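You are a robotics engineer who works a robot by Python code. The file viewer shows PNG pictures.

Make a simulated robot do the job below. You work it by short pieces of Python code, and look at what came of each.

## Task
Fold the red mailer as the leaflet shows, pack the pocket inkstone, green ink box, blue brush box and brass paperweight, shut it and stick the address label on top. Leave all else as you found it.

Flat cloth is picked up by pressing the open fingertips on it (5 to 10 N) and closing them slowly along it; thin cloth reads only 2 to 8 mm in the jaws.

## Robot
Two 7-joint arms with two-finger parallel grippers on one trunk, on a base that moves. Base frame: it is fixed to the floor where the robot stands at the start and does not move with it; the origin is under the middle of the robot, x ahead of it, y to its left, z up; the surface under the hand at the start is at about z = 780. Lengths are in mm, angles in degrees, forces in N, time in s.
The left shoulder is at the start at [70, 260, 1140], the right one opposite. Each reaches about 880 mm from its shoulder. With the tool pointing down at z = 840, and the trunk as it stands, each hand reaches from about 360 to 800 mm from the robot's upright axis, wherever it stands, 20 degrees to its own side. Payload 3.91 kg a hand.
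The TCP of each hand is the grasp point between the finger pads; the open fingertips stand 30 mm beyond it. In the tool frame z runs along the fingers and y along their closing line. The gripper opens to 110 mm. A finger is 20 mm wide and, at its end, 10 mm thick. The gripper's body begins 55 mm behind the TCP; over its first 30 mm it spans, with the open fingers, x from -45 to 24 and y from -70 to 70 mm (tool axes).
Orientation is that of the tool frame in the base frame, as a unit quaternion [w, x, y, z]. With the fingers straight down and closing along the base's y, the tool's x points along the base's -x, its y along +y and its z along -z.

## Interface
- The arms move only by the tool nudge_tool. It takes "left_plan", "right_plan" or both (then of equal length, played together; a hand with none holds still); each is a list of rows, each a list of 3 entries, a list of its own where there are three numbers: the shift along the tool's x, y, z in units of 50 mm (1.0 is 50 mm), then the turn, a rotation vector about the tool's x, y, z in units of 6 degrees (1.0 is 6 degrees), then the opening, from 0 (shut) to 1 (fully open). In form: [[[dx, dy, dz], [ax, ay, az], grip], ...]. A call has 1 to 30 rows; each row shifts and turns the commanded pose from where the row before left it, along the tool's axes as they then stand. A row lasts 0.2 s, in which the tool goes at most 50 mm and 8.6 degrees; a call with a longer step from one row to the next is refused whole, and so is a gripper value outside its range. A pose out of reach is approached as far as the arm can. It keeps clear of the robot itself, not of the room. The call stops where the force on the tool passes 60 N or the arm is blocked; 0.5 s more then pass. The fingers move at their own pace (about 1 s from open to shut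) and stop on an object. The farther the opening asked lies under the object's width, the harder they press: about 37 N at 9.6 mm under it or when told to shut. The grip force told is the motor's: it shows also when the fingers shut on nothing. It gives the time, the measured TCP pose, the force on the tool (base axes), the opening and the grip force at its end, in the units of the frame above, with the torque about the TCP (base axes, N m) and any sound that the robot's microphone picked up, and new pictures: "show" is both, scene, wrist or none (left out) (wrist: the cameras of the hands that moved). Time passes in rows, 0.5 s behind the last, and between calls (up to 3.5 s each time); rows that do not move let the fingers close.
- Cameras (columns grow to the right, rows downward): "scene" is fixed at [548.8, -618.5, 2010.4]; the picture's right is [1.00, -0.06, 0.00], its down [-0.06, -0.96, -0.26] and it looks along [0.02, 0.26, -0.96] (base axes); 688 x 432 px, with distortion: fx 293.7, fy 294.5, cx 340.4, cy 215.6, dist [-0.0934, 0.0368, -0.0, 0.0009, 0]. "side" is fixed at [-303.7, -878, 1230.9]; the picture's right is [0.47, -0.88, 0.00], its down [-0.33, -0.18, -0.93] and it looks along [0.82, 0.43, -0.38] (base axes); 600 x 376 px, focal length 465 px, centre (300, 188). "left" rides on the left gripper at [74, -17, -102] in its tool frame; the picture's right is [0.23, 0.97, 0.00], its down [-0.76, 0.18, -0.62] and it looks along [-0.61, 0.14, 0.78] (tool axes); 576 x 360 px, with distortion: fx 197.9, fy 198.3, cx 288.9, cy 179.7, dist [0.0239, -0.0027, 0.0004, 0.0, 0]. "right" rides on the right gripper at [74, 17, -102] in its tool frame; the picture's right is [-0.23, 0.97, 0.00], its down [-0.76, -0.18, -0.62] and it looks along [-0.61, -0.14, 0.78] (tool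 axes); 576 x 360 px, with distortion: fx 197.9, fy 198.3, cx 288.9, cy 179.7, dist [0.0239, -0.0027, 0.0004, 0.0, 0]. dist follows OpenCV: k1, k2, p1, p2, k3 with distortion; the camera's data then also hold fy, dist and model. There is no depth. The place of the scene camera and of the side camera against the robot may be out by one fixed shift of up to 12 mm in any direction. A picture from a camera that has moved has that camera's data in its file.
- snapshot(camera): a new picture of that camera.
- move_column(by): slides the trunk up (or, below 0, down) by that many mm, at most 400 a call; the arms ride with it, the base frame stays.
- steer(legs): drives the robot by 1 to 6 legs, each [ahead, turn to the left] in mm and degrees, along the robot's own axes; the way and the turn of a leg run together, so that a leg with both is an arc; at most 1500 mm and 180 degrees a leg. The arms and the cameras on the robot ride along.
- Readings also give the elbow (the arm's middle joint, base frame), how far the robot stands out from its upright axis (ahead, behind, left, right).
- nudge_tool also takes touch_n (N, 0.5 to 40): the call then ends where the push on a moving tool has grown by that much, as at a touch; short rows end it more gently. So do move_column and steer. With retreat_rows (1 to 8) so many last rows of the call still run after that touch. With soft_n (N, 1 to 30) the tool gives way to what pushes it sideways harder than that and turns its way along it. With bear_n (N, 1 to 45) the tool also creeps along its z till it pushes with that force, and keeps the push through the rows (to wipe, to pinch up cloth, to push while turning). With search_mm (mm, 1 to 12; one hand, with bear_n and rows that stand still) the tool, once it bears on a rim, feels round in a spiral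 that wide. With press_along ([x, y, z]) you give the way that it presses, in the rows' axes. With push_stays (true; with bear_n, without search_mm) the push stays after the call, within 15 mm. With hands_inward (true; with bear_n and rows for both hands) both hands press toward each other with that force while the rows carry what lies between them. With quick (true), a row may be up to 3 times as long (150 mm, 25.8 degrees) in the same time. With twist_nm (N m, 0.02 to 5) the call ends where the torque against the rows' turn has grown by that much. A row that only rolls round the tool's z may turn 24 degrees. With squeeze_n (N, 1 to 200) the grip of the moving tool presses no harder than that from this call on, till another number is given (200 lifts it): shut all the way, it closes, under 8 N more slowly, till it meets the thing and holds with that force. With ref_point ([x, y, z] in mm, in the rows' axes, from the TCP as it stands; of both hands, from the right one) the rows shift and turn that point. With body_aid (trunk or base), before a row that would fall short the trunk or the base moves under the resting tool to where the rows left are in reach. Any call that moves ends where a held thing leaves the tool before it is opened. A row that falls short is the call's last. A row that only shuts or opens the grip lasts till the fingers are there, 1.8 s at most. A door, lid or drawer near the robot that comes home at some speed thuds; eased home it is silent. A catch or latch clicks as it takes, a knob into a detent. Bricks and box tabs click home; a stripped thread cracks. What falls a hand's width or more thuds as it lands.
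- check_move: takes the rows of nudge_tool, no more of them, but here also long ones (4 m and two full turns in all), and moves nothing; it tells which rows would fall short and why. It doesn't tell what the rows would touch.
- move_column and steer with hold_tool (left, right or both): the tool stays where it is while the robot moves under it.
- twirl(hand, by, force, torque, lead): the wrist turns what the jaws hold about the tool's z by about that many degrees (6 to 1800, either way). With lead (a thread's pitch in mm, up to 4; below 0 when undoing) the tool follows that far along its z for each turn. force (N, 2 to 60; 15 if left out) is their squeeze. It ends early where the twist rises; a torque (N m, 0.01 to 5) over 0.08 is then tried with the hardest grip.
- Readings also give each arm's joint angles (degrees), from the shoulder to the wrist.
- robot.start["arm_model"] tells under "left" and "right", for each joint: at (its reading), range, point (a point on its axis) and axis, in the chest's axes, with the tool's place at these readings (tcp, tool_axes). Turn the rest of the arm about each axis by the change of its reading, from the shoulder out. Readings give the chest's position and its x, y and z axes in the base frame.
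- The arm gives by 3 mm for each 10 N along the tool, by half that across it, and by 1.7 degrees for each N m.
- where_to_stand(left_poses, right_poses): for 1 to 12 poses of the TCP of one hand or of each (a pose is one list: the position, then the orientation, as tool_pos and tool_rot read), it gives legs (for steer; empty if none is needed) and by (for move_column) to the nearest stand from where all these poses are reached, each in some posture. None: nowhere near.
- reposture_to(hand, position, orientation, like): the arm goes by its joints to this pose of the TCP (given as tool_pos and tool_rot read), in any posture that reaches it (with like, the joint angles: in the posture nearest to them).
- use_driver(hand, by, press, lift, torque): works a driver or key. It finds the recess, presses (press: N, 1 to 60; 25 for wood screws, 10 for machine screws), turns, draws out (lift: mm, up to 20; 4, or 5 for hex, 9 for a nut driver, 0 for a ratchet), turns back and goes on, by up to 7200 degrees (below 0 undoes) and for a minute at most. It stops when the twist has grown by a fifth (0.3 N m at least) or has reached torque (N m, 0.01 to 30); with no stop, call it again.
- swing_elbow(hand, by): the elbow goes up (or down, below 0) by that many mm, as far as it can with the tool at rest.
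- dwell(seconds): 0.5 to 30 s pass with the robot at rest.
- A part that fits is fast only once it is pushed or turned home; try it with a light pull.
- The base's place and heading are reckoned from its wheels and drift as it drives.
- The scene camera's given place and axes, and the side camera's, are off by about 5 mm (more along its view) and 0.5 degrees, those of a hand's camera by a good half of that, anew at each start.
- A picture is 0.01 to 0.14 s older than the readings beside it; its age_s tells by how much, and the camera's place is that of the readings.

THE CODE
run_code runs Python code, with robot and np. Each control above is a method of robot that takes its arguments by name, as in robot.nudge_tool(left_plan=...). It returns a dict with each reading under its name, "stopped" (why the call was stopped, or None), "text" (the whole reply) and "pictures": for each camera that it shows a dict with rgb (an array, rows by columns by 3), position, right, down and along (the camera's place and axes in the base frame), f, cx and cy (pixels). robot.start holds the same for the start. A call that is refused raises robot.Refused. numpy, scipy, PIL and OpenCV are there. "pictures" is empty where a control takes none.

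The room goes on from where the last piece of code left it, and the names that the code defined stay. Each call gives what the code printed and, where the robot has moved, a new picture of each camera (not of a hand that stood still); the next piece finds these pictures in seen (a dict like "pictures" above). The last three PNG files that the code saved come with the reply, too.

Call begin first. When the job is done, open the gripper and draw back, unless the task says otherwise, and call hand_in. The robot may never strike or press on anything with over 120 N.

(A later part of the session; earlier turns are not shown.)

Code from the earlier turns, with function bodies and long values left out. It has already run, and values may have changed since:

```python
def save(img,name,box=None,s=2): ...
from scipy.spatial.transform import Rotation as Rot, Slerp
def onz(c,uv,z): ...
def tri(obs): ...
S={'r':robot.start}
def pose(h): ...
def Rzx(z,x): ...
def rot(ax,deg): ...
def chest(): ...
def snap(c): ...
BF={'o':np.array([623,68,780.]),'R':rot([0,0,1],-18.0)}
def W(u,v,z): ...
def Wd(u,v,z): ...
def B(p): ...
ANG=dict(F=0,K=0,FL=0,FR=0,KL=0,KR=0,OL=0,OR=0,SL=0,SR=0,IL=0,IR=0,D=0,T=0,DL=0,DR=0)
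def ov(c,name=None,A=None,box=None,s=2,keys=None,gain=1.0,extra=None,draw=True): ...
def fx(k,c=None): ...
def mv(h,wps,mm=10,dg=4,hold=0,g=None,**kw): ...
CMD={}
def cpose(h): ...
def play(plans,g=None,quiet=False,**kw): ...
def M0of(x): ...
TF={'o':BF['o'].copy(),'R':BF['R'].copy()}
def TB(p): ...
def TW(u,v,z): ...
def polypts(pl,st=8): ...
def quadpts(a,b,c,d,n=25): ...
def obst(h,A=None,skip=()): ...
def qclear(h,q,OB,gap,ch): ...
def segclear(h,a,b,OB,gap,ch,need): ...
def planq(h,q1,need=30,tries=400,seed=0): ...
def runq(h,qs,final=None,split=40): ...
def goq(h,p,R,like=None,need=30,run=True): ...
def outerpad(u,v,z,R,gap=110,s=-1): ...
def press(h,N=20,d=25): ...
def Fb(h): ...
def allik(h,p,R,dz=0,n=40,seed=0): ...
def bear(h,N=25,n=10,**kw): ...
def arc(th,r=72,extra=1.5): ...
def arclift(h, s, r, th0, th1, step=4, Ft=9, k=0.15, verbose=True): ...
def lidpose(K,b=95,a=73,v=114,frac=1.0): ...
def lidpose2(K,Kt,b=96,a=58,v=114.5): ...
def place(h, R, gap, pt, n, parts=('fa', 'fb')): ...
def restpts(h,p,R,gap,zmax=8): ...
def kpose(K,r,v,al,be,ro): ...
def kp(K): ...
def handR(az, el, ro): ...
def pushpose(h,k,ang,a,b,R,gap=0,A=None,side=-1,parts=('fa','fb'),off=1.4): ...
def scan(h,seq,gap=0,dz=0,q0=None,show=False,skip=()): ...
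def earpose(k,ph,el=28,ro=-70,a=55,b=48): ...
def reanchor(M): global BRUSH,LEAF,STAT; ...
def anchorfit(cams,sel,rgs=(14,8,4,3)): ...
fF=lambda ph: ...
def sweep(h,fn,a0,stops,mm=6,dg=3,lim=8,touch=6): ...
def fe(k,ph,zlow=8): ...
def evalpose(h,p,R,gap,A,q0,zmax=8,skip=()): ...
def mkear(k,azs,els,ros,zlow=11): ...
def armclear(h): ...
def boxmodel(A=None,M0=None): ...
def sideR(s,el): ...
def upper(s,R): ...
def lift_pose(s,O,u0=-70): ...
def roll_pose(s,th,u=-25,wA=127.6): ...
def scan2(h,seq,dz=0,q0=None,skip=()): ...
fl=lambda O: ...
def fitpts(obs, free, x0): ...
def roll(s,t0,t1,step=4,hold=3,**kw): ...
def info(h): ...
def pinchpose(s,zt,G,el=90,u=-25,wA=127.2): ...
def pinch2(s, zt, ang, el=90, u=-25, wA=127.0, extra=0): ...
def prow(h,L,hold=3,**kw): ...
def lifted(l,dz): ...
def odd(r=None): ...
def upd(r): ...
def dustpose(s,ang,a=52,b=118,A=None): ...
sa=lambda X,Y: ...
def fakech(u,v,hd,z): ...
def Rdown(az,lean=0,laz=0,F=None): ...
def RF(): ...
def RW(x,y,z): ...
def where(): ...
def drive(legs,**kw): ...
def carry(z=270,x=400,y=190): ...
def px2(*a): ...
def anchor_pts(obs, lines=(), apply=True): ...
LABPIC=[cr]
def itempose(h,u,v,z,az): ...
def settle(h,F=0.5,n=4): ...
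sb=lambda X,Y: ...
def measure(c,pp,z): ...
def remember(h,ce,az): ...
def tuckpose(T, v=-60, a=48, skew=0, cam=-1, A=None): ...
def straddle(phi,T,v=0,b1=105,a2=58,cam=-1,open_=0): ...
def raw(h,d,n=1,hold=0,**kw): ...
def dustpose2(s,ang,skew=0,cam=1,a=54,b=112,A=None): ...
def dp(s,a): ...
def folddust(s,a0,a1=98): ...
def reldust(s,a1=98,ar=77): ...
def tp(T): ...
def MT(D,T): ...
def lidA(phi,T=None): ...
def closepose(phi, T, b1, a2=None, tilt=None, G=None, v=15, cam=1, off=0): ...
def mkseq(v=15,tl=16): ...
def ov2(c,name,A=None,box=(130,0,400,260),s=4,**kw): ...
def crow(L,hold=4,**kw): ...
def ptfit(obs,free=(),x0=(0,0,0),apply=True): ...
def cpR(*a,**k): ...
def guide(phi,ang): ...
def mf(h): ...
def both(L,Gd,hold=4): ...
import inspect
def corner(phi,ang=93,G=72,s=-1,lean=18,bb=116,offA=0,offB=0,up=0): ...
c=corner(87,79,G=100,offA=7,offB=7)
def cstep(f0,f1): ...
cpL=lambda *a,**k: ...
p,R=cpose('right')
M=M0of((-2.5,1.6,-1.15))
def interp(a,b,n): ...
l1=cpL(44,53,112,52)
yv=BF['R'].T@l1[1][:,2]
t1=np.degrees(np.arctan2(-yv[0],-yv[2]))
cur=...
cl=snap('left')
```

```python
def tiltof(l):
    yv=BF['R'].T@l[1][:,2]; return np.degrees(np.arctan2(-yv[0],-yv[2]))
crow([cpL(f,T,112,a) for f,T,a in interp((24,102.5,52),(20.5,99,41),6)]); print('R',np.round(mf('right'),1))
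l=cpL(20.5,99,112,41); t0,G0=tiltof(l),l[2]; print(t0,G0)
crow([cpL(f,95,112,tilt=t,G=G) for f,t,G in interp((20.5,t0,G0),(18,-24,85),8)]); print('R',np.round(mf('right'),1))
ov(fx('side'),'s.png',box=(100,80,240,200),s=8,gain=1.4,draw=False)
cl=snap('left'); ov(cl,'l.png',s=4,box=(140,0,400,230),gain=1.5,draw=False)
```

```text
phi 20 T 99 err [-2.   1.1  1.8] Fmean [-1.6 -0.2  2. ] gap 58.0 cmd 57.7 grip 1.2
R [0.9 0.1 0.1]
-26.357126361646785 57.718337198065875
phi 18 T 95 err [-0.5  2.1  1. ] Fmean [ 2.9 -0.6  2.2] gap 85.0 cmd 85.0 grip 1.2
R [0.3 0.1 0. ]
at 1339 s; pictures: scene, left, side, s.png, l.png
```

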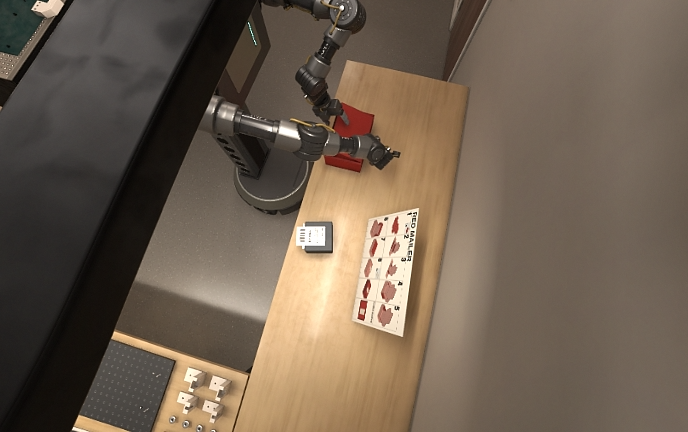

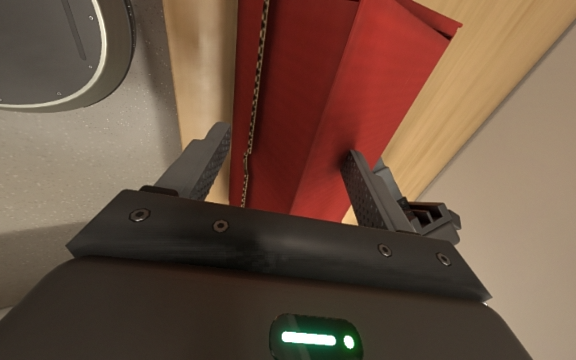

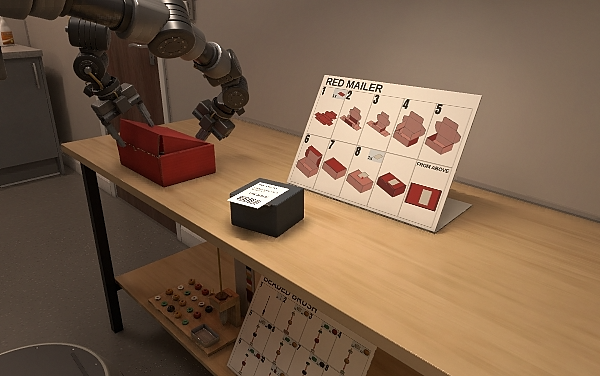

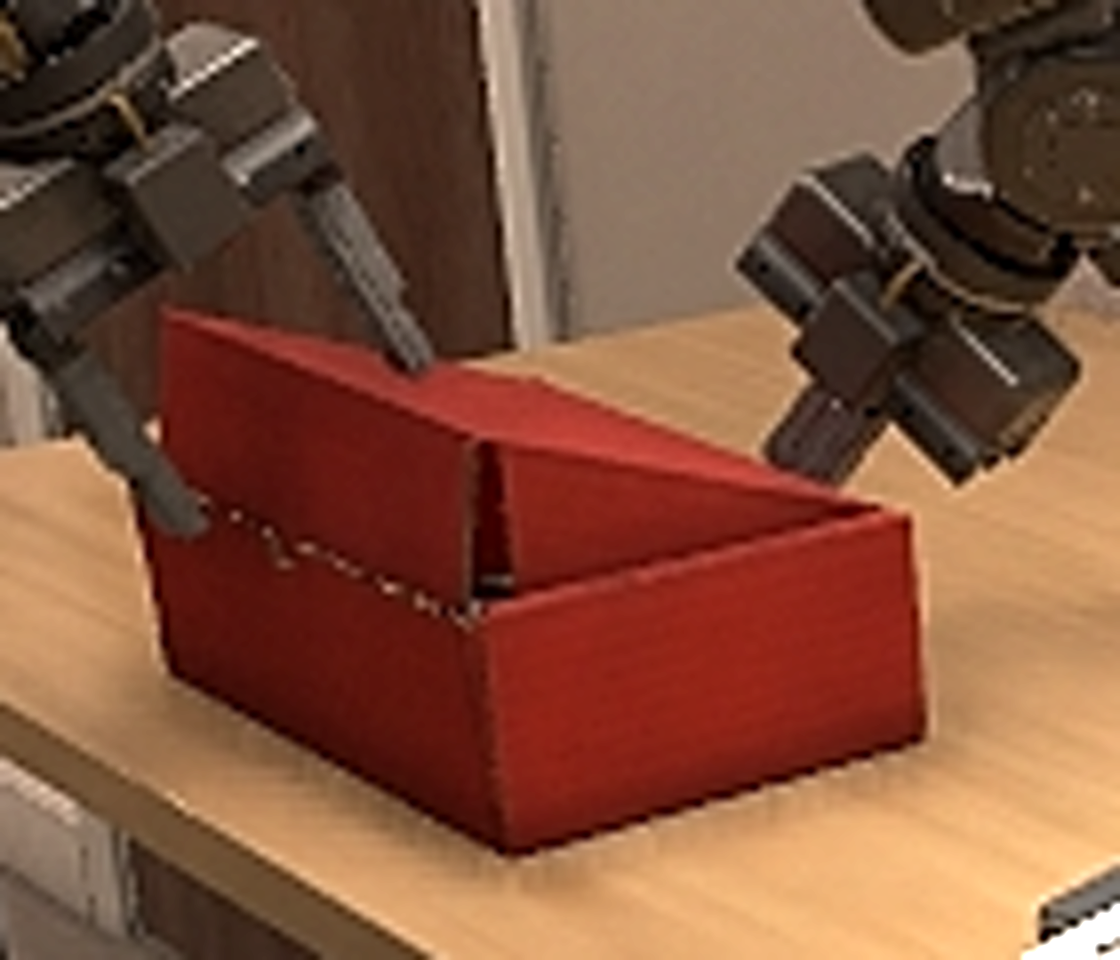

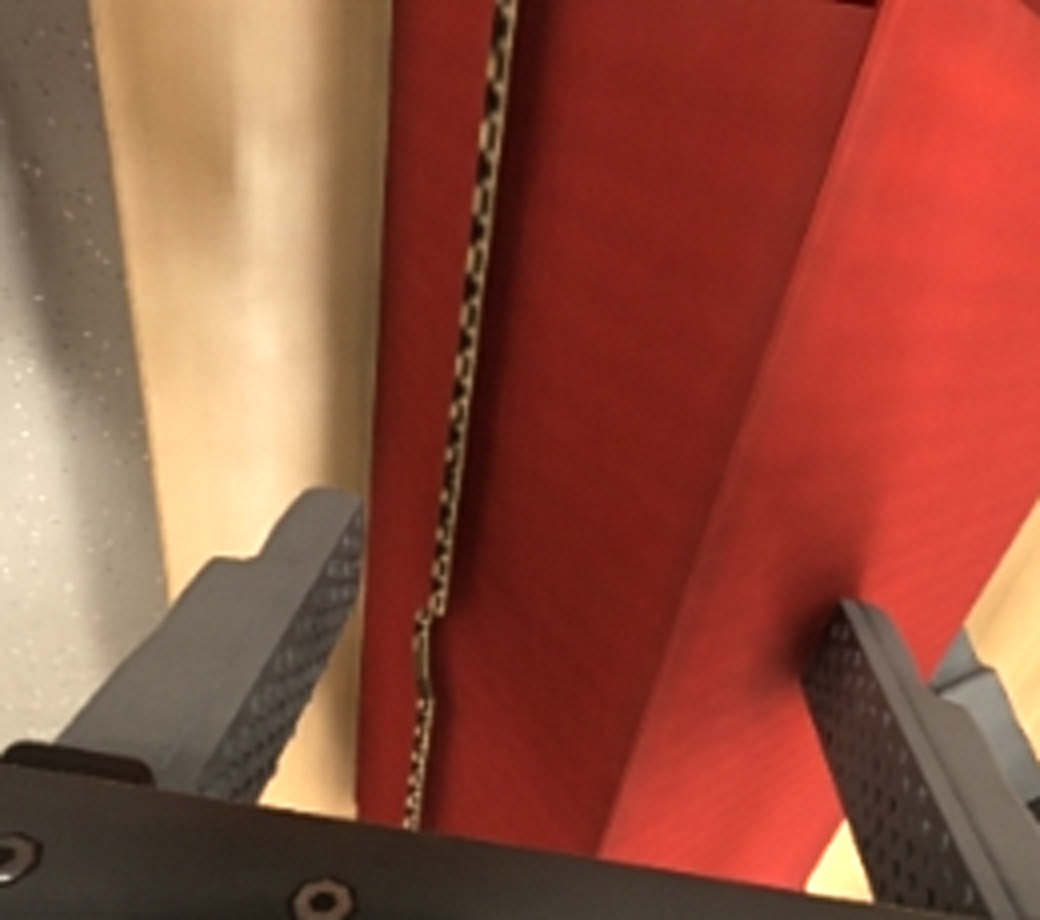

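```python
c0=(18,-24,85)
for nx in [(13,-17,88),(8,-10,90),(4,-5,90),(1,0,90),(-1,0,90)]:
    F=crow([cpL(f,90,112,tilt=t,G=G) for f,t,G in interp(c0,nx,5)]); c0=nx; print('   tipz',round(B(pose('left')[0]+pose('left')[1]@[0,-45,30])[2],1),'R',np.round(mf('right'),1))
    if S['r']['stopped'] or np.linalg.norm(F)>9: break
ov(fx('side'),'s.png',box=(100,80,240,200),s=8,gain=1.4,draw=False)
cl=snap('left'); ov(cl,'l.png',s=2,gain=1.5,draw=False)
```

```text
phi 13 T 90 err [-0.9  0.6  2. ] Fmean [-0.1  0.3  2.3] gap 88.6 cmd 88.0 grip 0.5
   tipz 85.7 R [0.2 0.1 0. ]
phi 8 T 90 err [-0.8  0.2  0.9] Fmean [1.1 0.3 1.9] gap 90.0 cmd 90.0 grip 1.0
   tipz 85.2 R [0.1 0.1 0.1]
phi 4 T 90 err [-1.7 -0.1  3. ] Fmean [0.2 0.3 1.8] gap 89.9 cmd 90.0 grip 0.1
   tipz 87.5 R [-0.2 -0.1 -0.2]
phi 1 T 90 err [-1.9  0.3 -0.5] Fmean [0.7 0.5 1.8] gap 89.9 cmd 90.0 grip 0.6
   tipz 86.0 R [ 0.1  0.1 -0.2]
phi -1 T 90 err [-1.2  0.3  1.7] Fmean [-0.1 -0.9  1.7] gap 89.9 cmd 90.0 grip 0.0
   tipz 84.2 R [-0.1 -0.2 -0.4]
at 1348 s; pictures: scene, left, side, s.png, l.png
```

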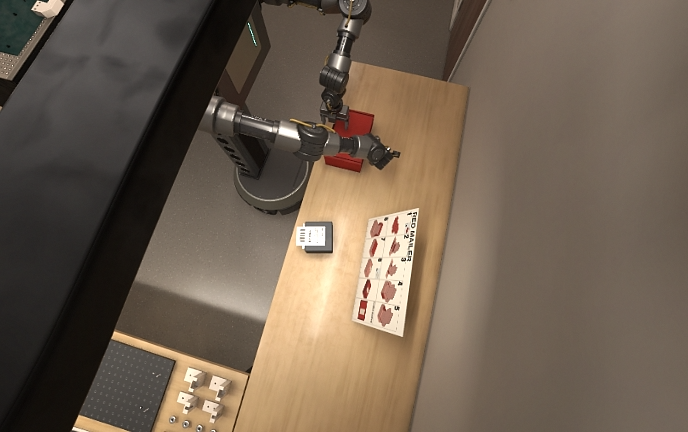

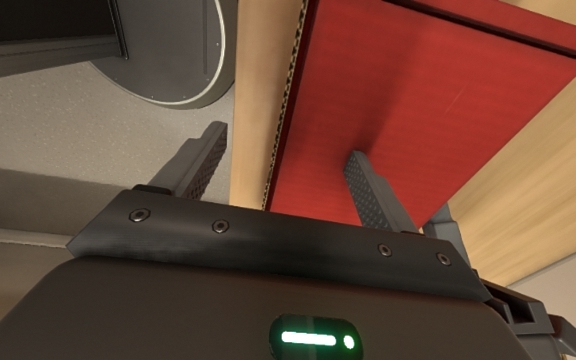

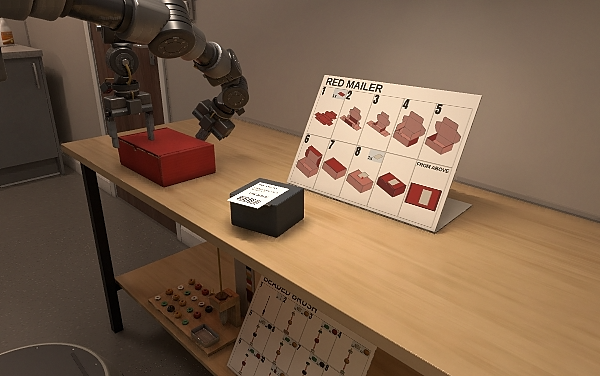

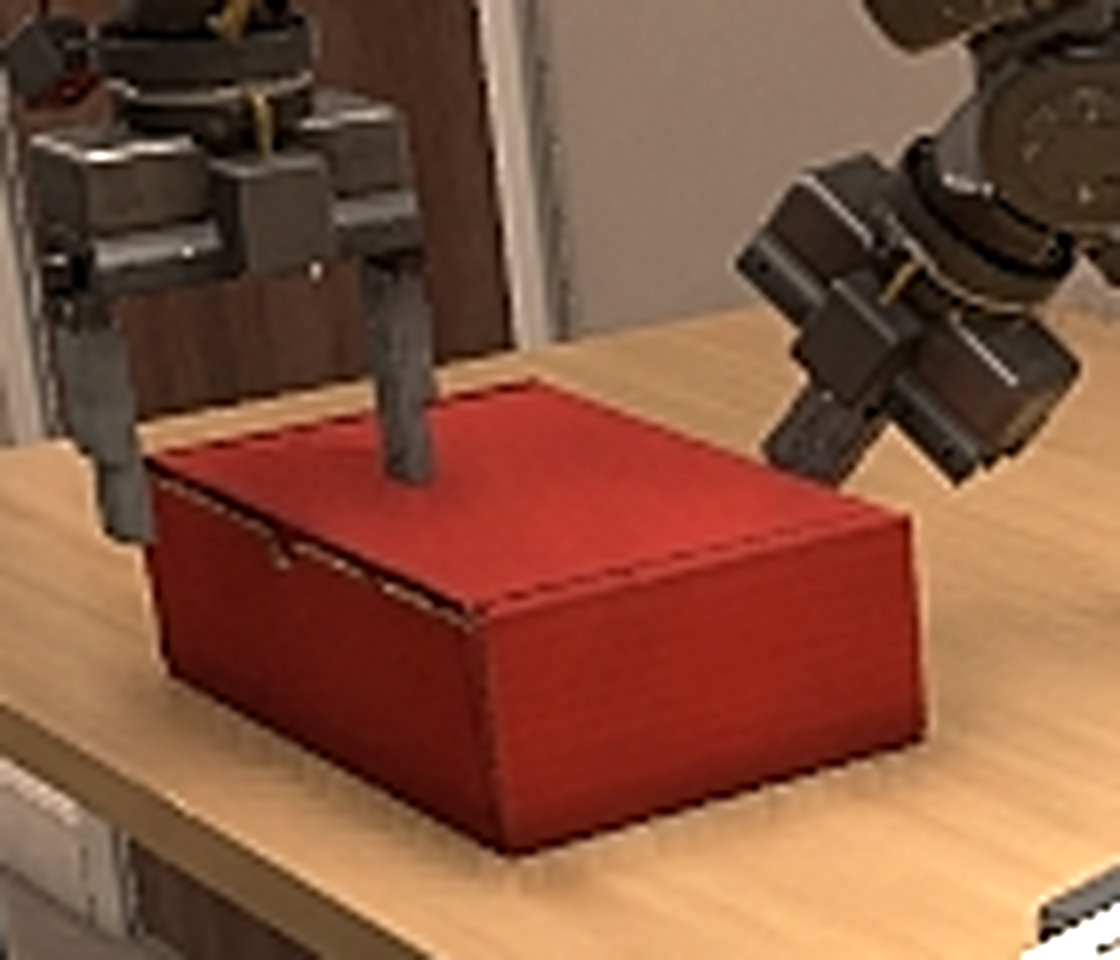

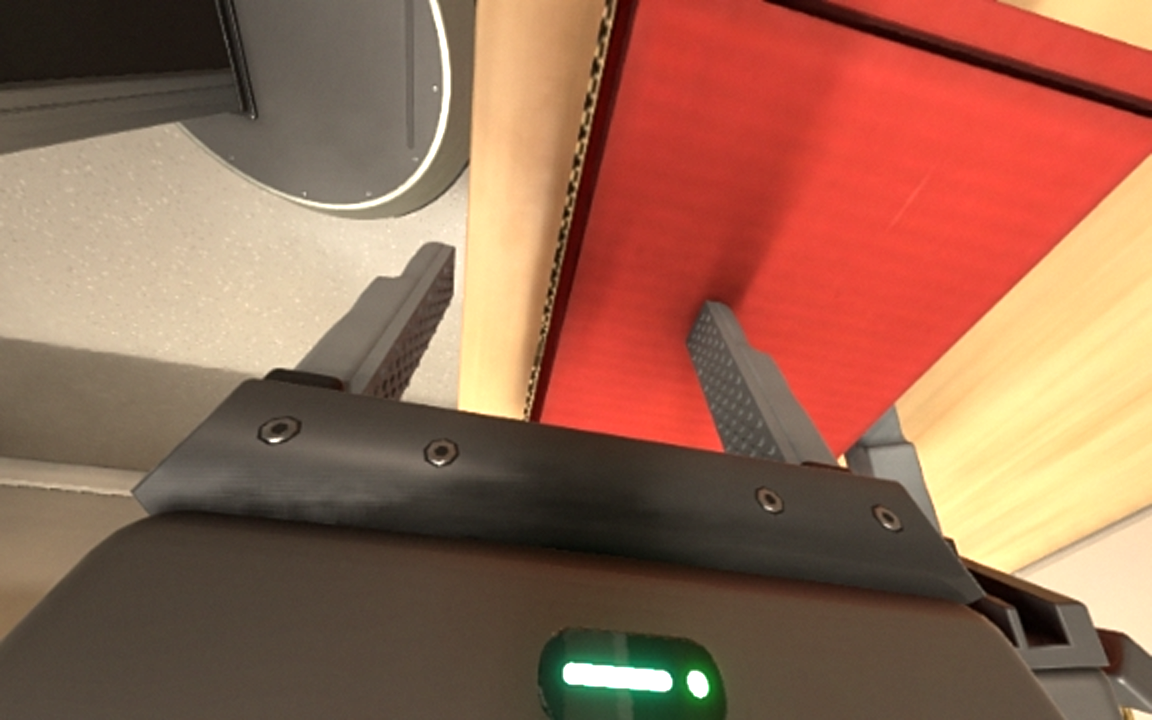

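```python
p0,R0=cpose('left')
for d in (1.5,3,4.5,6,7.5,9):
    play({'left':[(p0-Wd(0,0,d),R0)]*6},quiet=True); F=mf('left'); print(d,'tipz',round(B(pose('left')[0])[2]-30,1),np.round(F,1))
    if F[2]>6: break
dpress=d
ov(fx('side'),'s.png',box=(100,80,240,200),s=8,gain=1.4,draw=False)
cl=snap('left'); ov(cl,'l.png',s=2,gain=1.5,draw=False)
```

```text
1.5 tipz 83.4 [-0.  -1.   1.7]
3 tipz 82.2 [-0.5 -0.   1.9]
4.5 tipz 81.1 [0.8 0.4 2.7]
6 tipz 81.1 [-1.1  1.8  4. ]
7.5 tipz 79.5 [-2.1  1.8 10. ]
at 1355 s; pictures: scene, left, side, s.png, l.png
```

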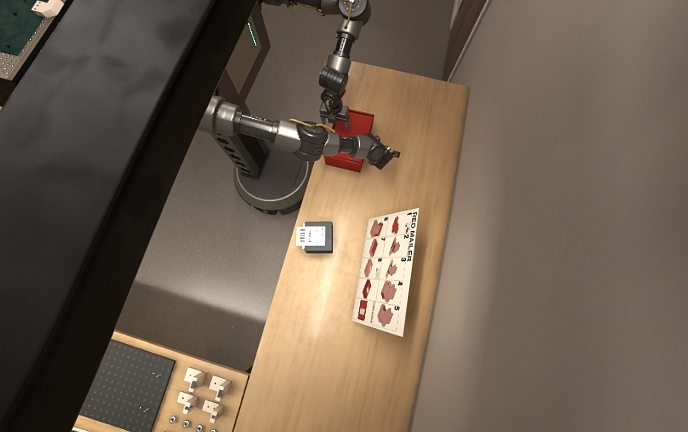

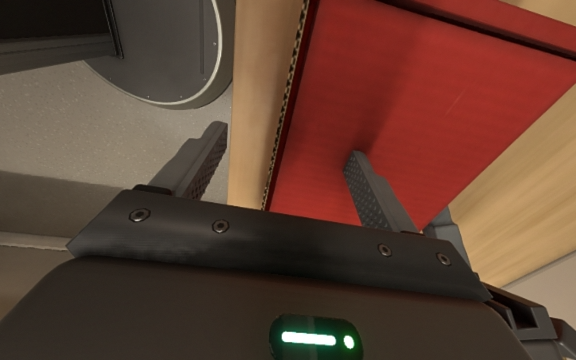

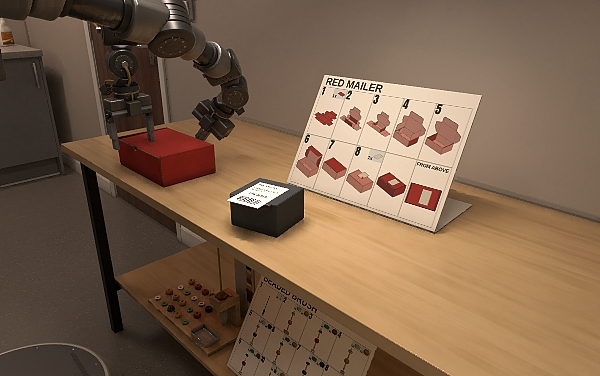

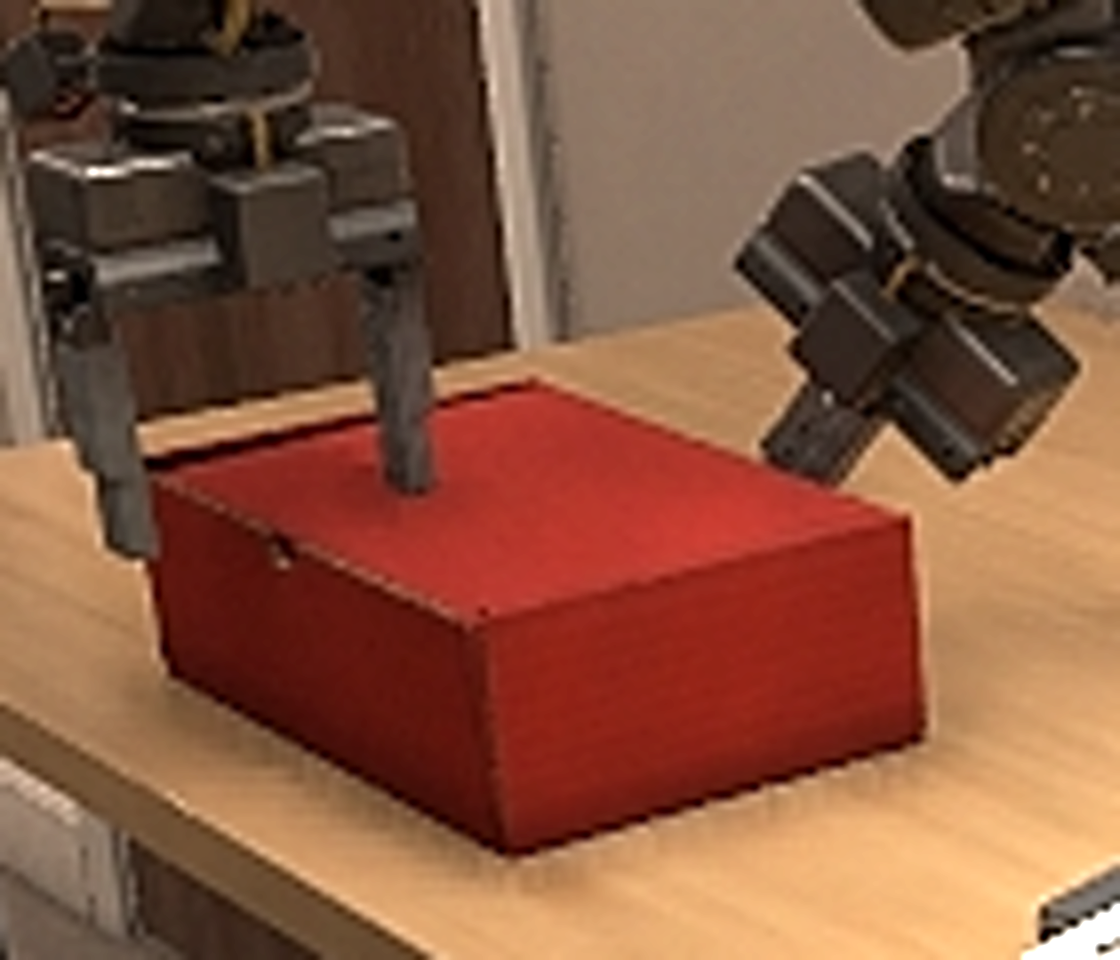

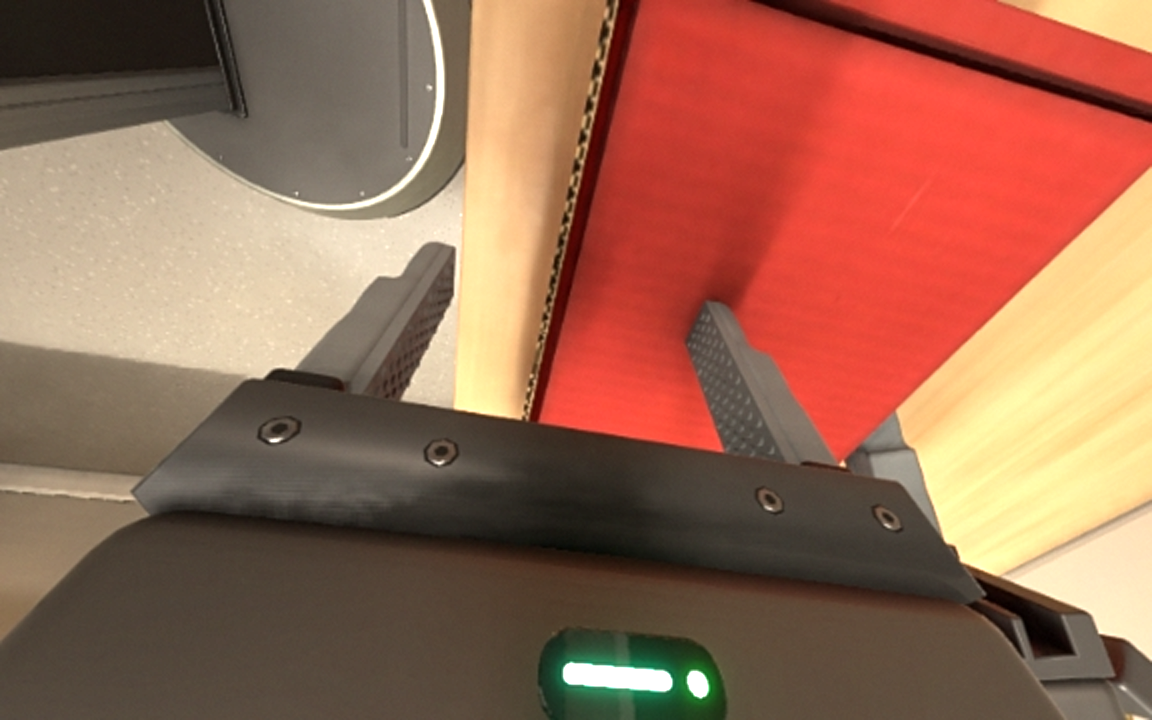

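```python
upd(robot.dwell(seconds=3)); print(np.round(mf('left'),1))
for d in (5,3,0,-4,-9,-15):
    play({'left':[(p0-Wd(0,0,d),R0)]*6},quiet=True); F=mf('left'); print(d,'tipz',round(B(pose('left')[0])[2]-30,1),np.round(F,1))
ov(fx('side'),'s.png',box=(100,80,240,200),s=8,gain=1.4,draw=False)
cl=snap('left'); ov(cl,'l.png',s=2,gain=1.5,draw=False)
```

```text
[-1.8  1.5 10.1]
5 tipz 80.8 [-0.4  0.6  2.2]
3 tipz 81.0 [-0.7 -0.1  0.7]
0 tipz 83.4 [0.2 0.3 0.3]
-4 tipz 87.7 [-0.1 -0.1  0.3]
-9 tipz 92.1 [0.3 0.1 0. ]
-15 tipz 98.1 [ 0.1 -0.3  0.1]
at 1366 s; pictures: scene, left, side, s.png, l.png
```

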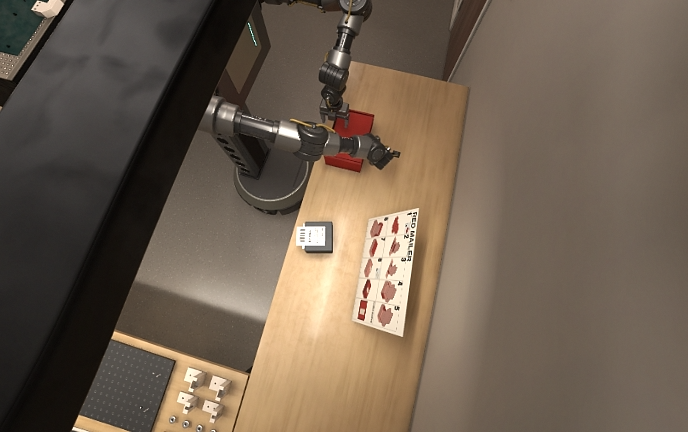

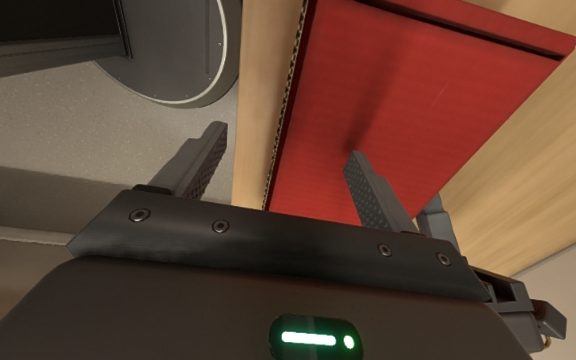

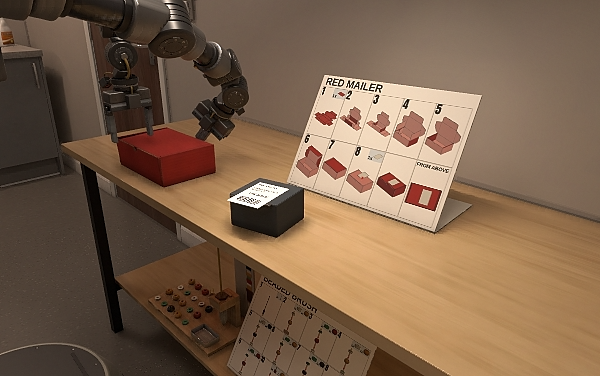

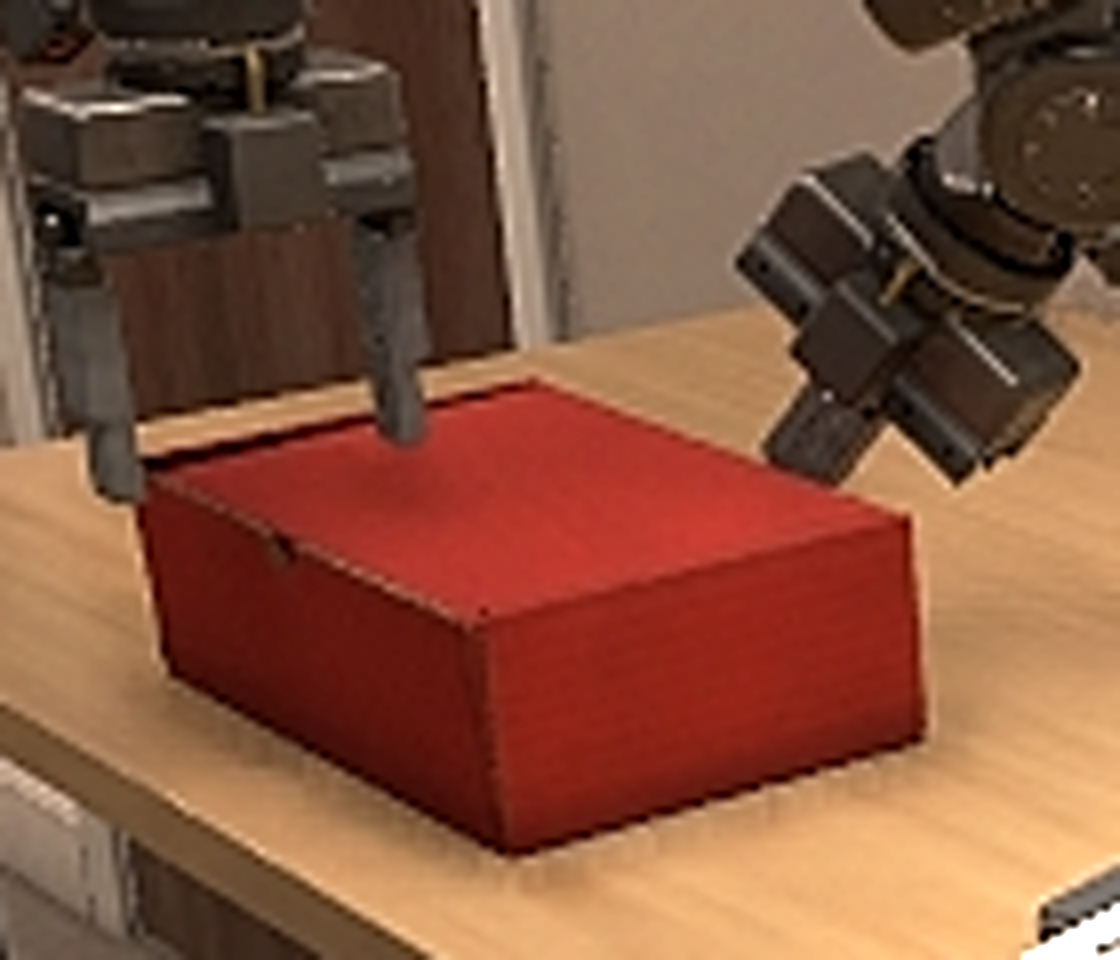

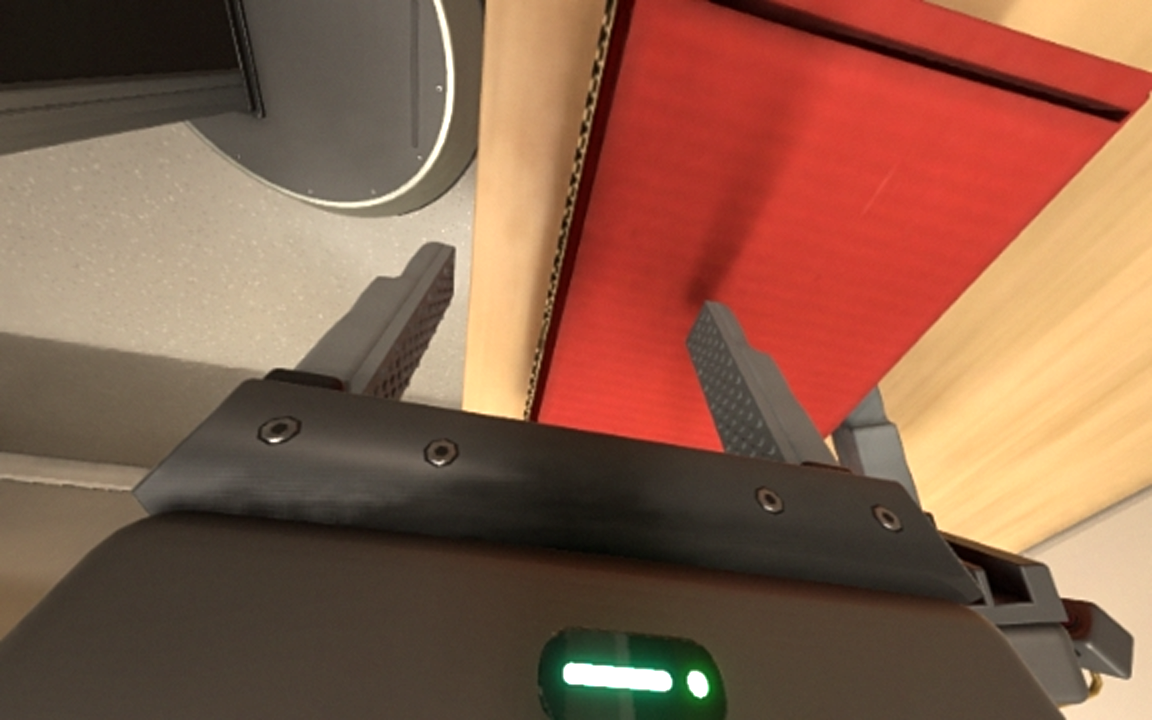

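```python
ANG['D']=91; ANG['T']=88
p,R=cpose('right'); mv('right',[(p+Wd(10,0,0),R),(p+Wd(5,-25,90),R)],mm=12,hold=1)
p,R=cpose('left'); mv('left',[(p+Wd(0,0,50),R),(p+Wd(-10,130,120),R)],mm=20,hold=1,g=1)
c=LABPIC[0]; save(c['rgb'],'lab.png',s=2)
print(where()); print(np.round(TB(c['position'])), TF)
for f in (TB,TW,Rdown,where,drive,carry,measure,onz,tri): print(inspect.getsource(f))
```

```text
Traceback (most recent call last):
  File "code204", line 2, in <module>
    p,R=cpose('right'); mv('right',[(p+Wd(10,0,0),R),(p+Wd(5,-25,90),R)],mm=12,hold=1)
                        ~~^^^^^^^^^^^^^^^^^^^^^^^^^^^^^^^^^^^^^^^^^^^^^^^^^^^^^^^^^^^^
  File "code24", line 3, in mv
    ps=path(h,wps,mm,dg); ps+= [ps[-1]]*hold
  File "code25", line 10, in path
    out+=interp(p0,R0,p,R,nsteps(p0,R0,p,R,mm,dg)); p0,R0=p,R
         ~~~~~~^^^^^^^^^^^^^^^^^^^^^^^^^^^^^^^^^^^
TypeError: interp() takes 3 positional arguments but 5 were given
at 1366 s; pictures: none, as the robot has not moved
```

```python
lerp=interp
def interp(p0,R0,p1,R1,n):
    w=Rot.from_matrix(R0.T@R1).as_rotvec(); p0=np.array(p0,float); p1=np.array(p1,float)
    return [(p0+(p1-p0)*i/n, R0@Rot.from_rotvec(w*i/n).as_matrix()) for i in range(1,n+1)]
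p,R=cpose('right'); mv('right',[(p+Wd(10,0,0),R),(p+Wd(5,-25,90),R)],mm=12,hold=1)
p,R=cpose('left'); mv('left',[(p+Wd(0,0,50),R),(p+Wd(-10,130,120),R)],mm=20,hold=1,g=1)
c=LABPIC[0]; save(c['rgb'],'lab.png',s=2)
print(where()); print(np.round(TB(c['position'])), TF)
```

```text
r tip [ 92.  -38.  143.2] err [-1.2 -1.  -1. ] 0.6 F [0.8 0.4 0. ] Fo [ 0.6 -0.  -0.5] gap 0.0 
l tip [-88.7 155.4 217.1] err [-1.8  0.5 -0.7] 0.4 F [ 0.1 -1.6 -0.5] Fo [ 0.1 -0.2  0.1] gap 109.7 
robot T [-501.    3.] heading -1.7 out [739.0, 284.0, 454.0, 364.0]
(np.float64(-500.652955158562), np.float64(2.8913512021157213), np.float64(-1.6721590590862867))
[  61. -514.  341.] {'o': array([565.6470321 ,  73.22311477, 780.        ]), 'R': array([[ 0.94927279,  0.31445376,  0.        ],
       [-0.31445376,  0.94927279,  0.        ],
       [ 0.        ,  0.        ,  1.        ]])}
at 1371 s; pictures: scene, right, left, side, lab.png
```

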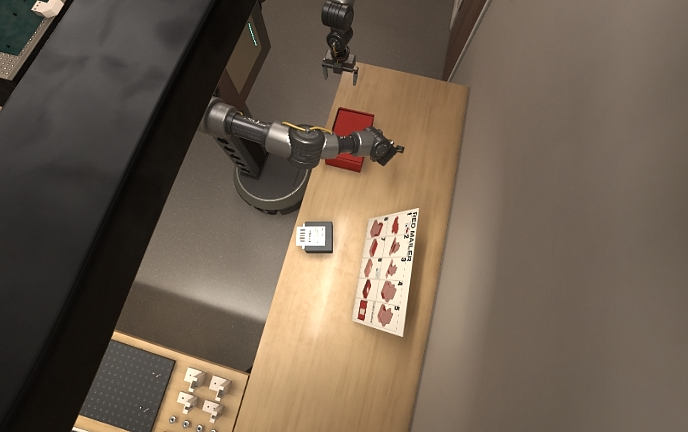

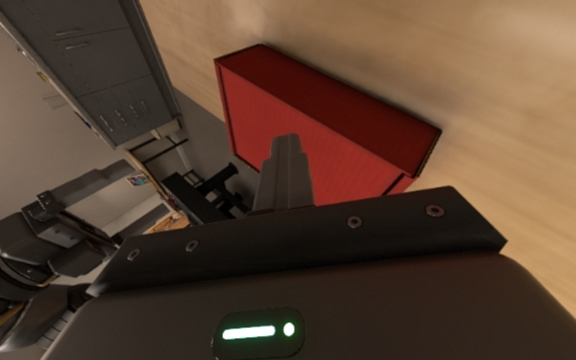

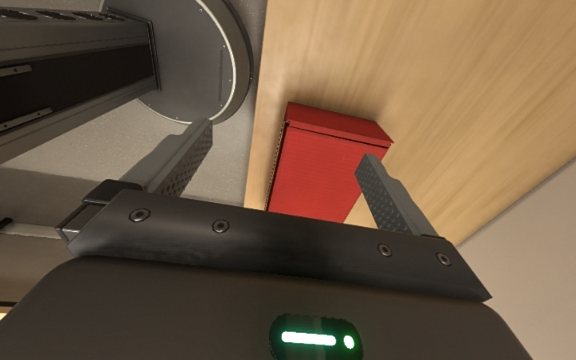

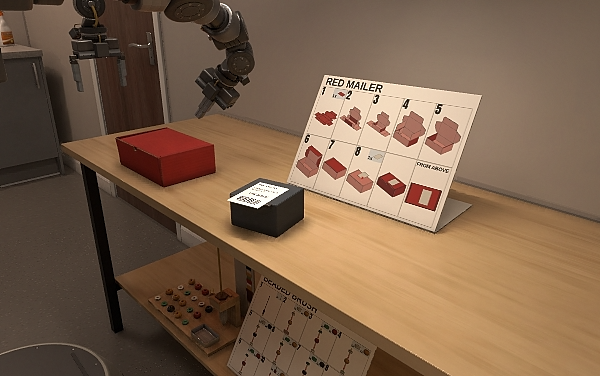

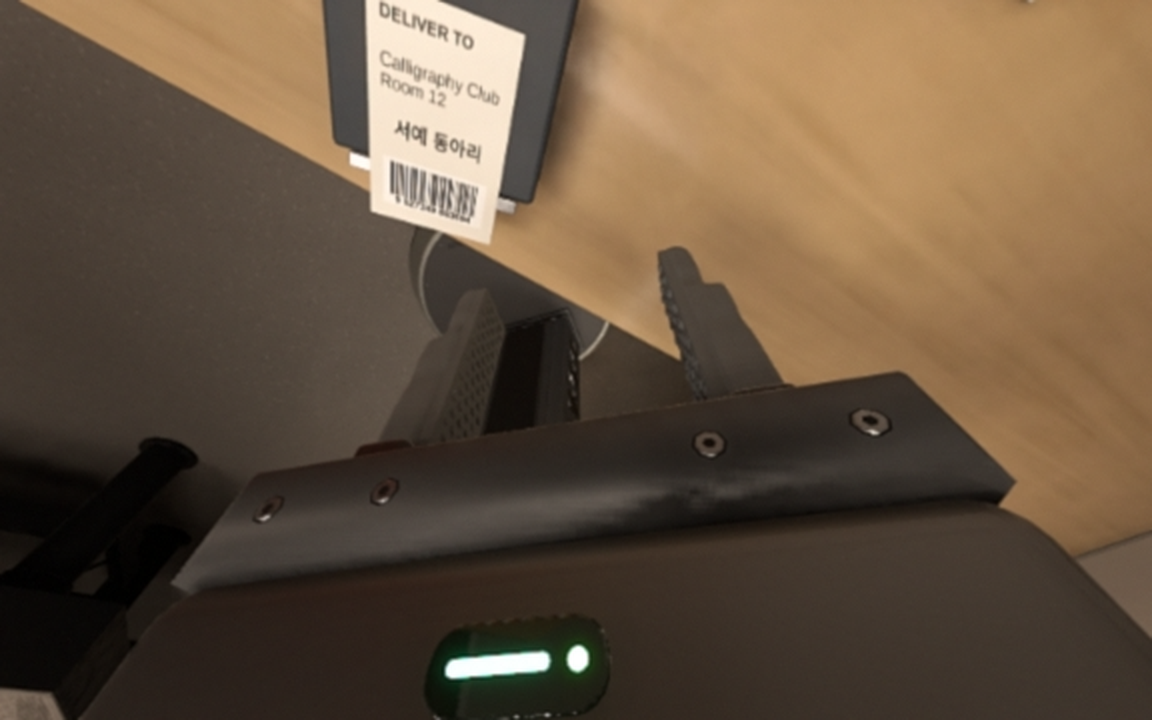

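```python
print(chest()[0], TB(chest()[0]), S['r']['trunk travel left (down, up)'], np.round(TB(BF['o']),1))
def labR(az,pitch,cam):
    # tool z along table azimuth az, pitched down; fingers close (nearly) vertically; cam=+1: camera to the left
    a=np.radians(az); d=TF['R']@[np.cos(a),np.sin(a),0]; l=TF['R']@[-np.sin(a),np.cos(a),0]; t=np.radians(pitch)
    return Rzx(d*np.cos(t)-np.array([0,0,1.])*np.sin(t),l*cam)
for cam in (1,-1):
  for off in (0,25):
    R1=labR(15+off,0,cam); R2=labR(0+off,12,cam)
    p1=TW(-65,-485,70)-R1[:,2]*30; p2=W(-35,-19,98)-R2[:,2]*30
    print(cam,off,scan('right',[((p1,R1),{})],gap=30)); print('     ',scan('right',[((p2,R2),{})],gap=0))
    for nm,p,R in (('pick',p1,R1),('place',p2,R2)):
        pass
```

```text
[  92.8  231.  1271.3] [-498.47435695    1.08477714  491.3       ] [-783.0, 157.0] [12.7  0.1  0. ]
1 0 {'err': 0, 'marg': 43, 'clear': 38, 'zmin': 8, 'other': 584, 'q0': [-21, 25, 27, 89, -35, 27, 109]}
      {'err': 0, 'marg': 18, 'clear': 8, 'zmin': 55, 'other': 92, 'q0': [-6, -5, -56, 103, 56, -14, 74]}
1 25 {'err': 0, 'marg': 54, 'clear': 33, 'zmin': 8, 'other': 623, 'q0': [-12, 49, 0, 69, -34, 56, 113]}
      {'err': 0, 'marg': 32, 'clear': 8, 'zmin': 55, 'other': 143, 'q0': [3, 17, -60, 112, 33, -25, 95]}
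-1 0 {'err': 0, 'marg': 45, 'clear': 38, 'zmin': 8, 'other': 615, 'q0': [-19, 56, -32, 88, 39, 26, -34]}
      {'err': 0, 'marg': 18, 'clear': 8, 'zmin': 55, 'other': 140, 'q0': [-6, -5, -56, 103, 57, -14, -106]}
-1 25 {'err': 0, 'marg': 58, 'clear': 33, 'zmin': 8, 'other': 623, 'q0': [-6, 60, -41, 70, 30, 56, -27]}
      {'err': 0, 'marg': 33, 'clear': 8, 'zmin': 55, 'other': 178, 'q0': [8, 19, -69, 111, 41, -26, -83]}
at 1371 s; pictures: none, as the robot has not moved
```

```python
Rv1=labR(15,20,1)@rot([0,0,1],90)
if Rv1[2,0]<0: Rv1=Rv1@rot([0,0,1],180)
pv1=TW(-140,-500,125)-Rv1[:,2]*30
print(np.round(TF['R'].T@Rv1,2))
print(scan('right',[((pv1,Rv1),{})],gap=80))
p,R=cpose('right'); mv('right',[(p+Wd(-60,-120,70),R)],mm=25,g=0.9)
goq('right',pv1,Rv1)
CMD.pop('right',None); mv('right',[(pv1,Rv1)],hold=3)
v1=snap('right'); save(v1['rgb'],'r.png',s=2)
```

```text
[[ 0.33  0.26  0.91]
 [ 0.09 -0.97  0.24]
 [ 0.94  0.   -0.34]]
{'err': 0, 'marg': 28, 'clear': 124, 'zmin': 112, 'other': 588, 'q0': [-39, 31, 41, 114, -42, 6, -141]}
r tip [  33.5 -157.1  215.4] err [ 0.3 -0.1  1.3] 0.4 F [ 1.1  0.6 -0.5] Fo [-0.8  0.5  0. ] gap 99.2 
goal q [ -39.   31.   42.  114.  -42.    6. -141.] err 0 margin 27
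direct; clear 113 31 99
right repo None [-23.  -44.3 217.5] [72.3, 29.6, -88.0, 87.6, -42.1, 38.9, -69.9]
right repo None [-31.8 -26.3 240.2] [45.1, 30.7, -56.2, 95.2, -41.1, 30.5, -86.7]
right repo None [ -13.9 -122.9  218.5] [17.1, 31.2, -24.0, 101.6, -41.3, 22.0, -104.6]
right repo None [ -52.4 -302.8  156.2] [-11.3, 31.9, 7.7, 108.0, -40.0, 14.3, -122.6]
right repo None [-180.3 -508.1  134.9] [-38.2, 30.5, 41.9, 114.1, -42.9, 5.7, -141.5]
r tip [-152.4 -499.7  126.3] err [0.3 0.4 1.1] 0.3 F [ 0.7 -0.1 -0.1] Fo [-0.8  0.4 -0.3] gap 99.2
at 1381 s; pictures: scene, right, side, r.png
```

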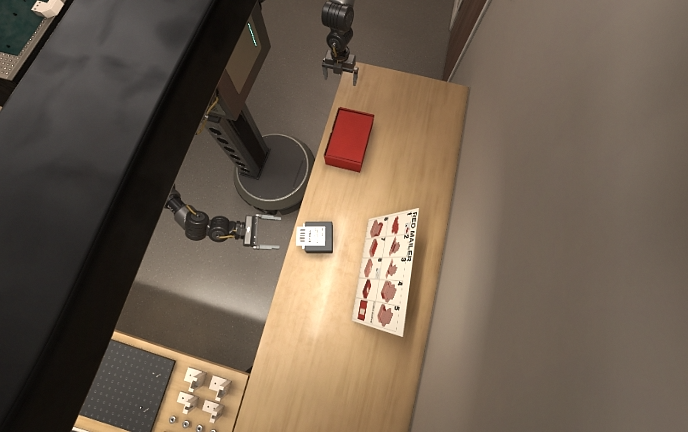

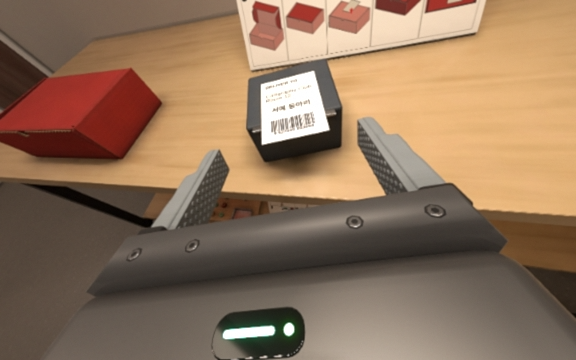

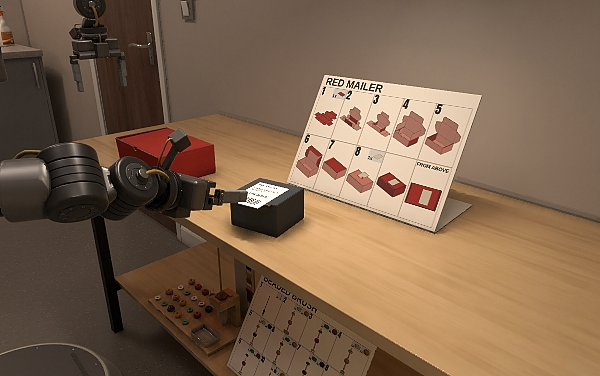

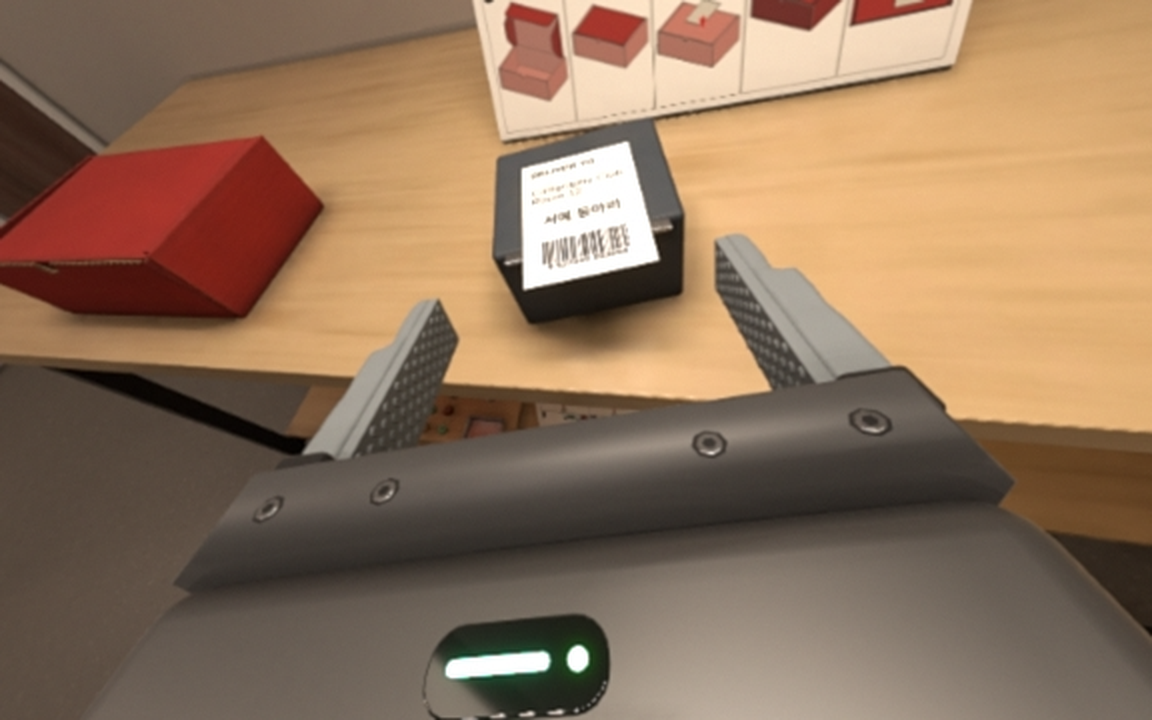

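```python
def camup(az,pitch):
    R=labR(az,pitch,1)@rot([0,0,1],90)
    return R if R[2,0]>0 else R@rot([0,0,1],180)
R=camup(15,40); mv('right',[(TW(-70,-490,130)-R[:,2]*30,R)],mm=15,hold=4)
v2=snap('right'); save(v2['rgb'],'r.png',box=(150,0,450,220),s=4)
R=camup(0,-5); mv('right',[(TW(-40,-520,200)-R[:,2]*30,R),(TW(140,-650,175)-R[:,2]*30,R)],mm=20,hold=4)
armclear('right')
v3=snap('right'); save(v3['rgb'],'lf.png',s=2)
```

```text
r tip [ -83.1 -488.8  130.3] err [-0.4  1.3  0.3] 0.1 F [ 1.1 -0.7 -0.2] Fo [ 0.3 -0.4  0.5] gap 99.2 
r tip [ 128.3 -649.1  175.5] err [1.  0.9 0.6] 0.4 F [-0.1  0.1 -0.4] Fo [-0.2 -0.3 -0.1] gap 99.2 
static clearance arm 89 hand 84 elbow [-350. -497.  214.] [  15.   37.   18.   58.  -28.   22. -156.]
at 1389 s; pictures: scene, right, side, r.png, lf.png
```

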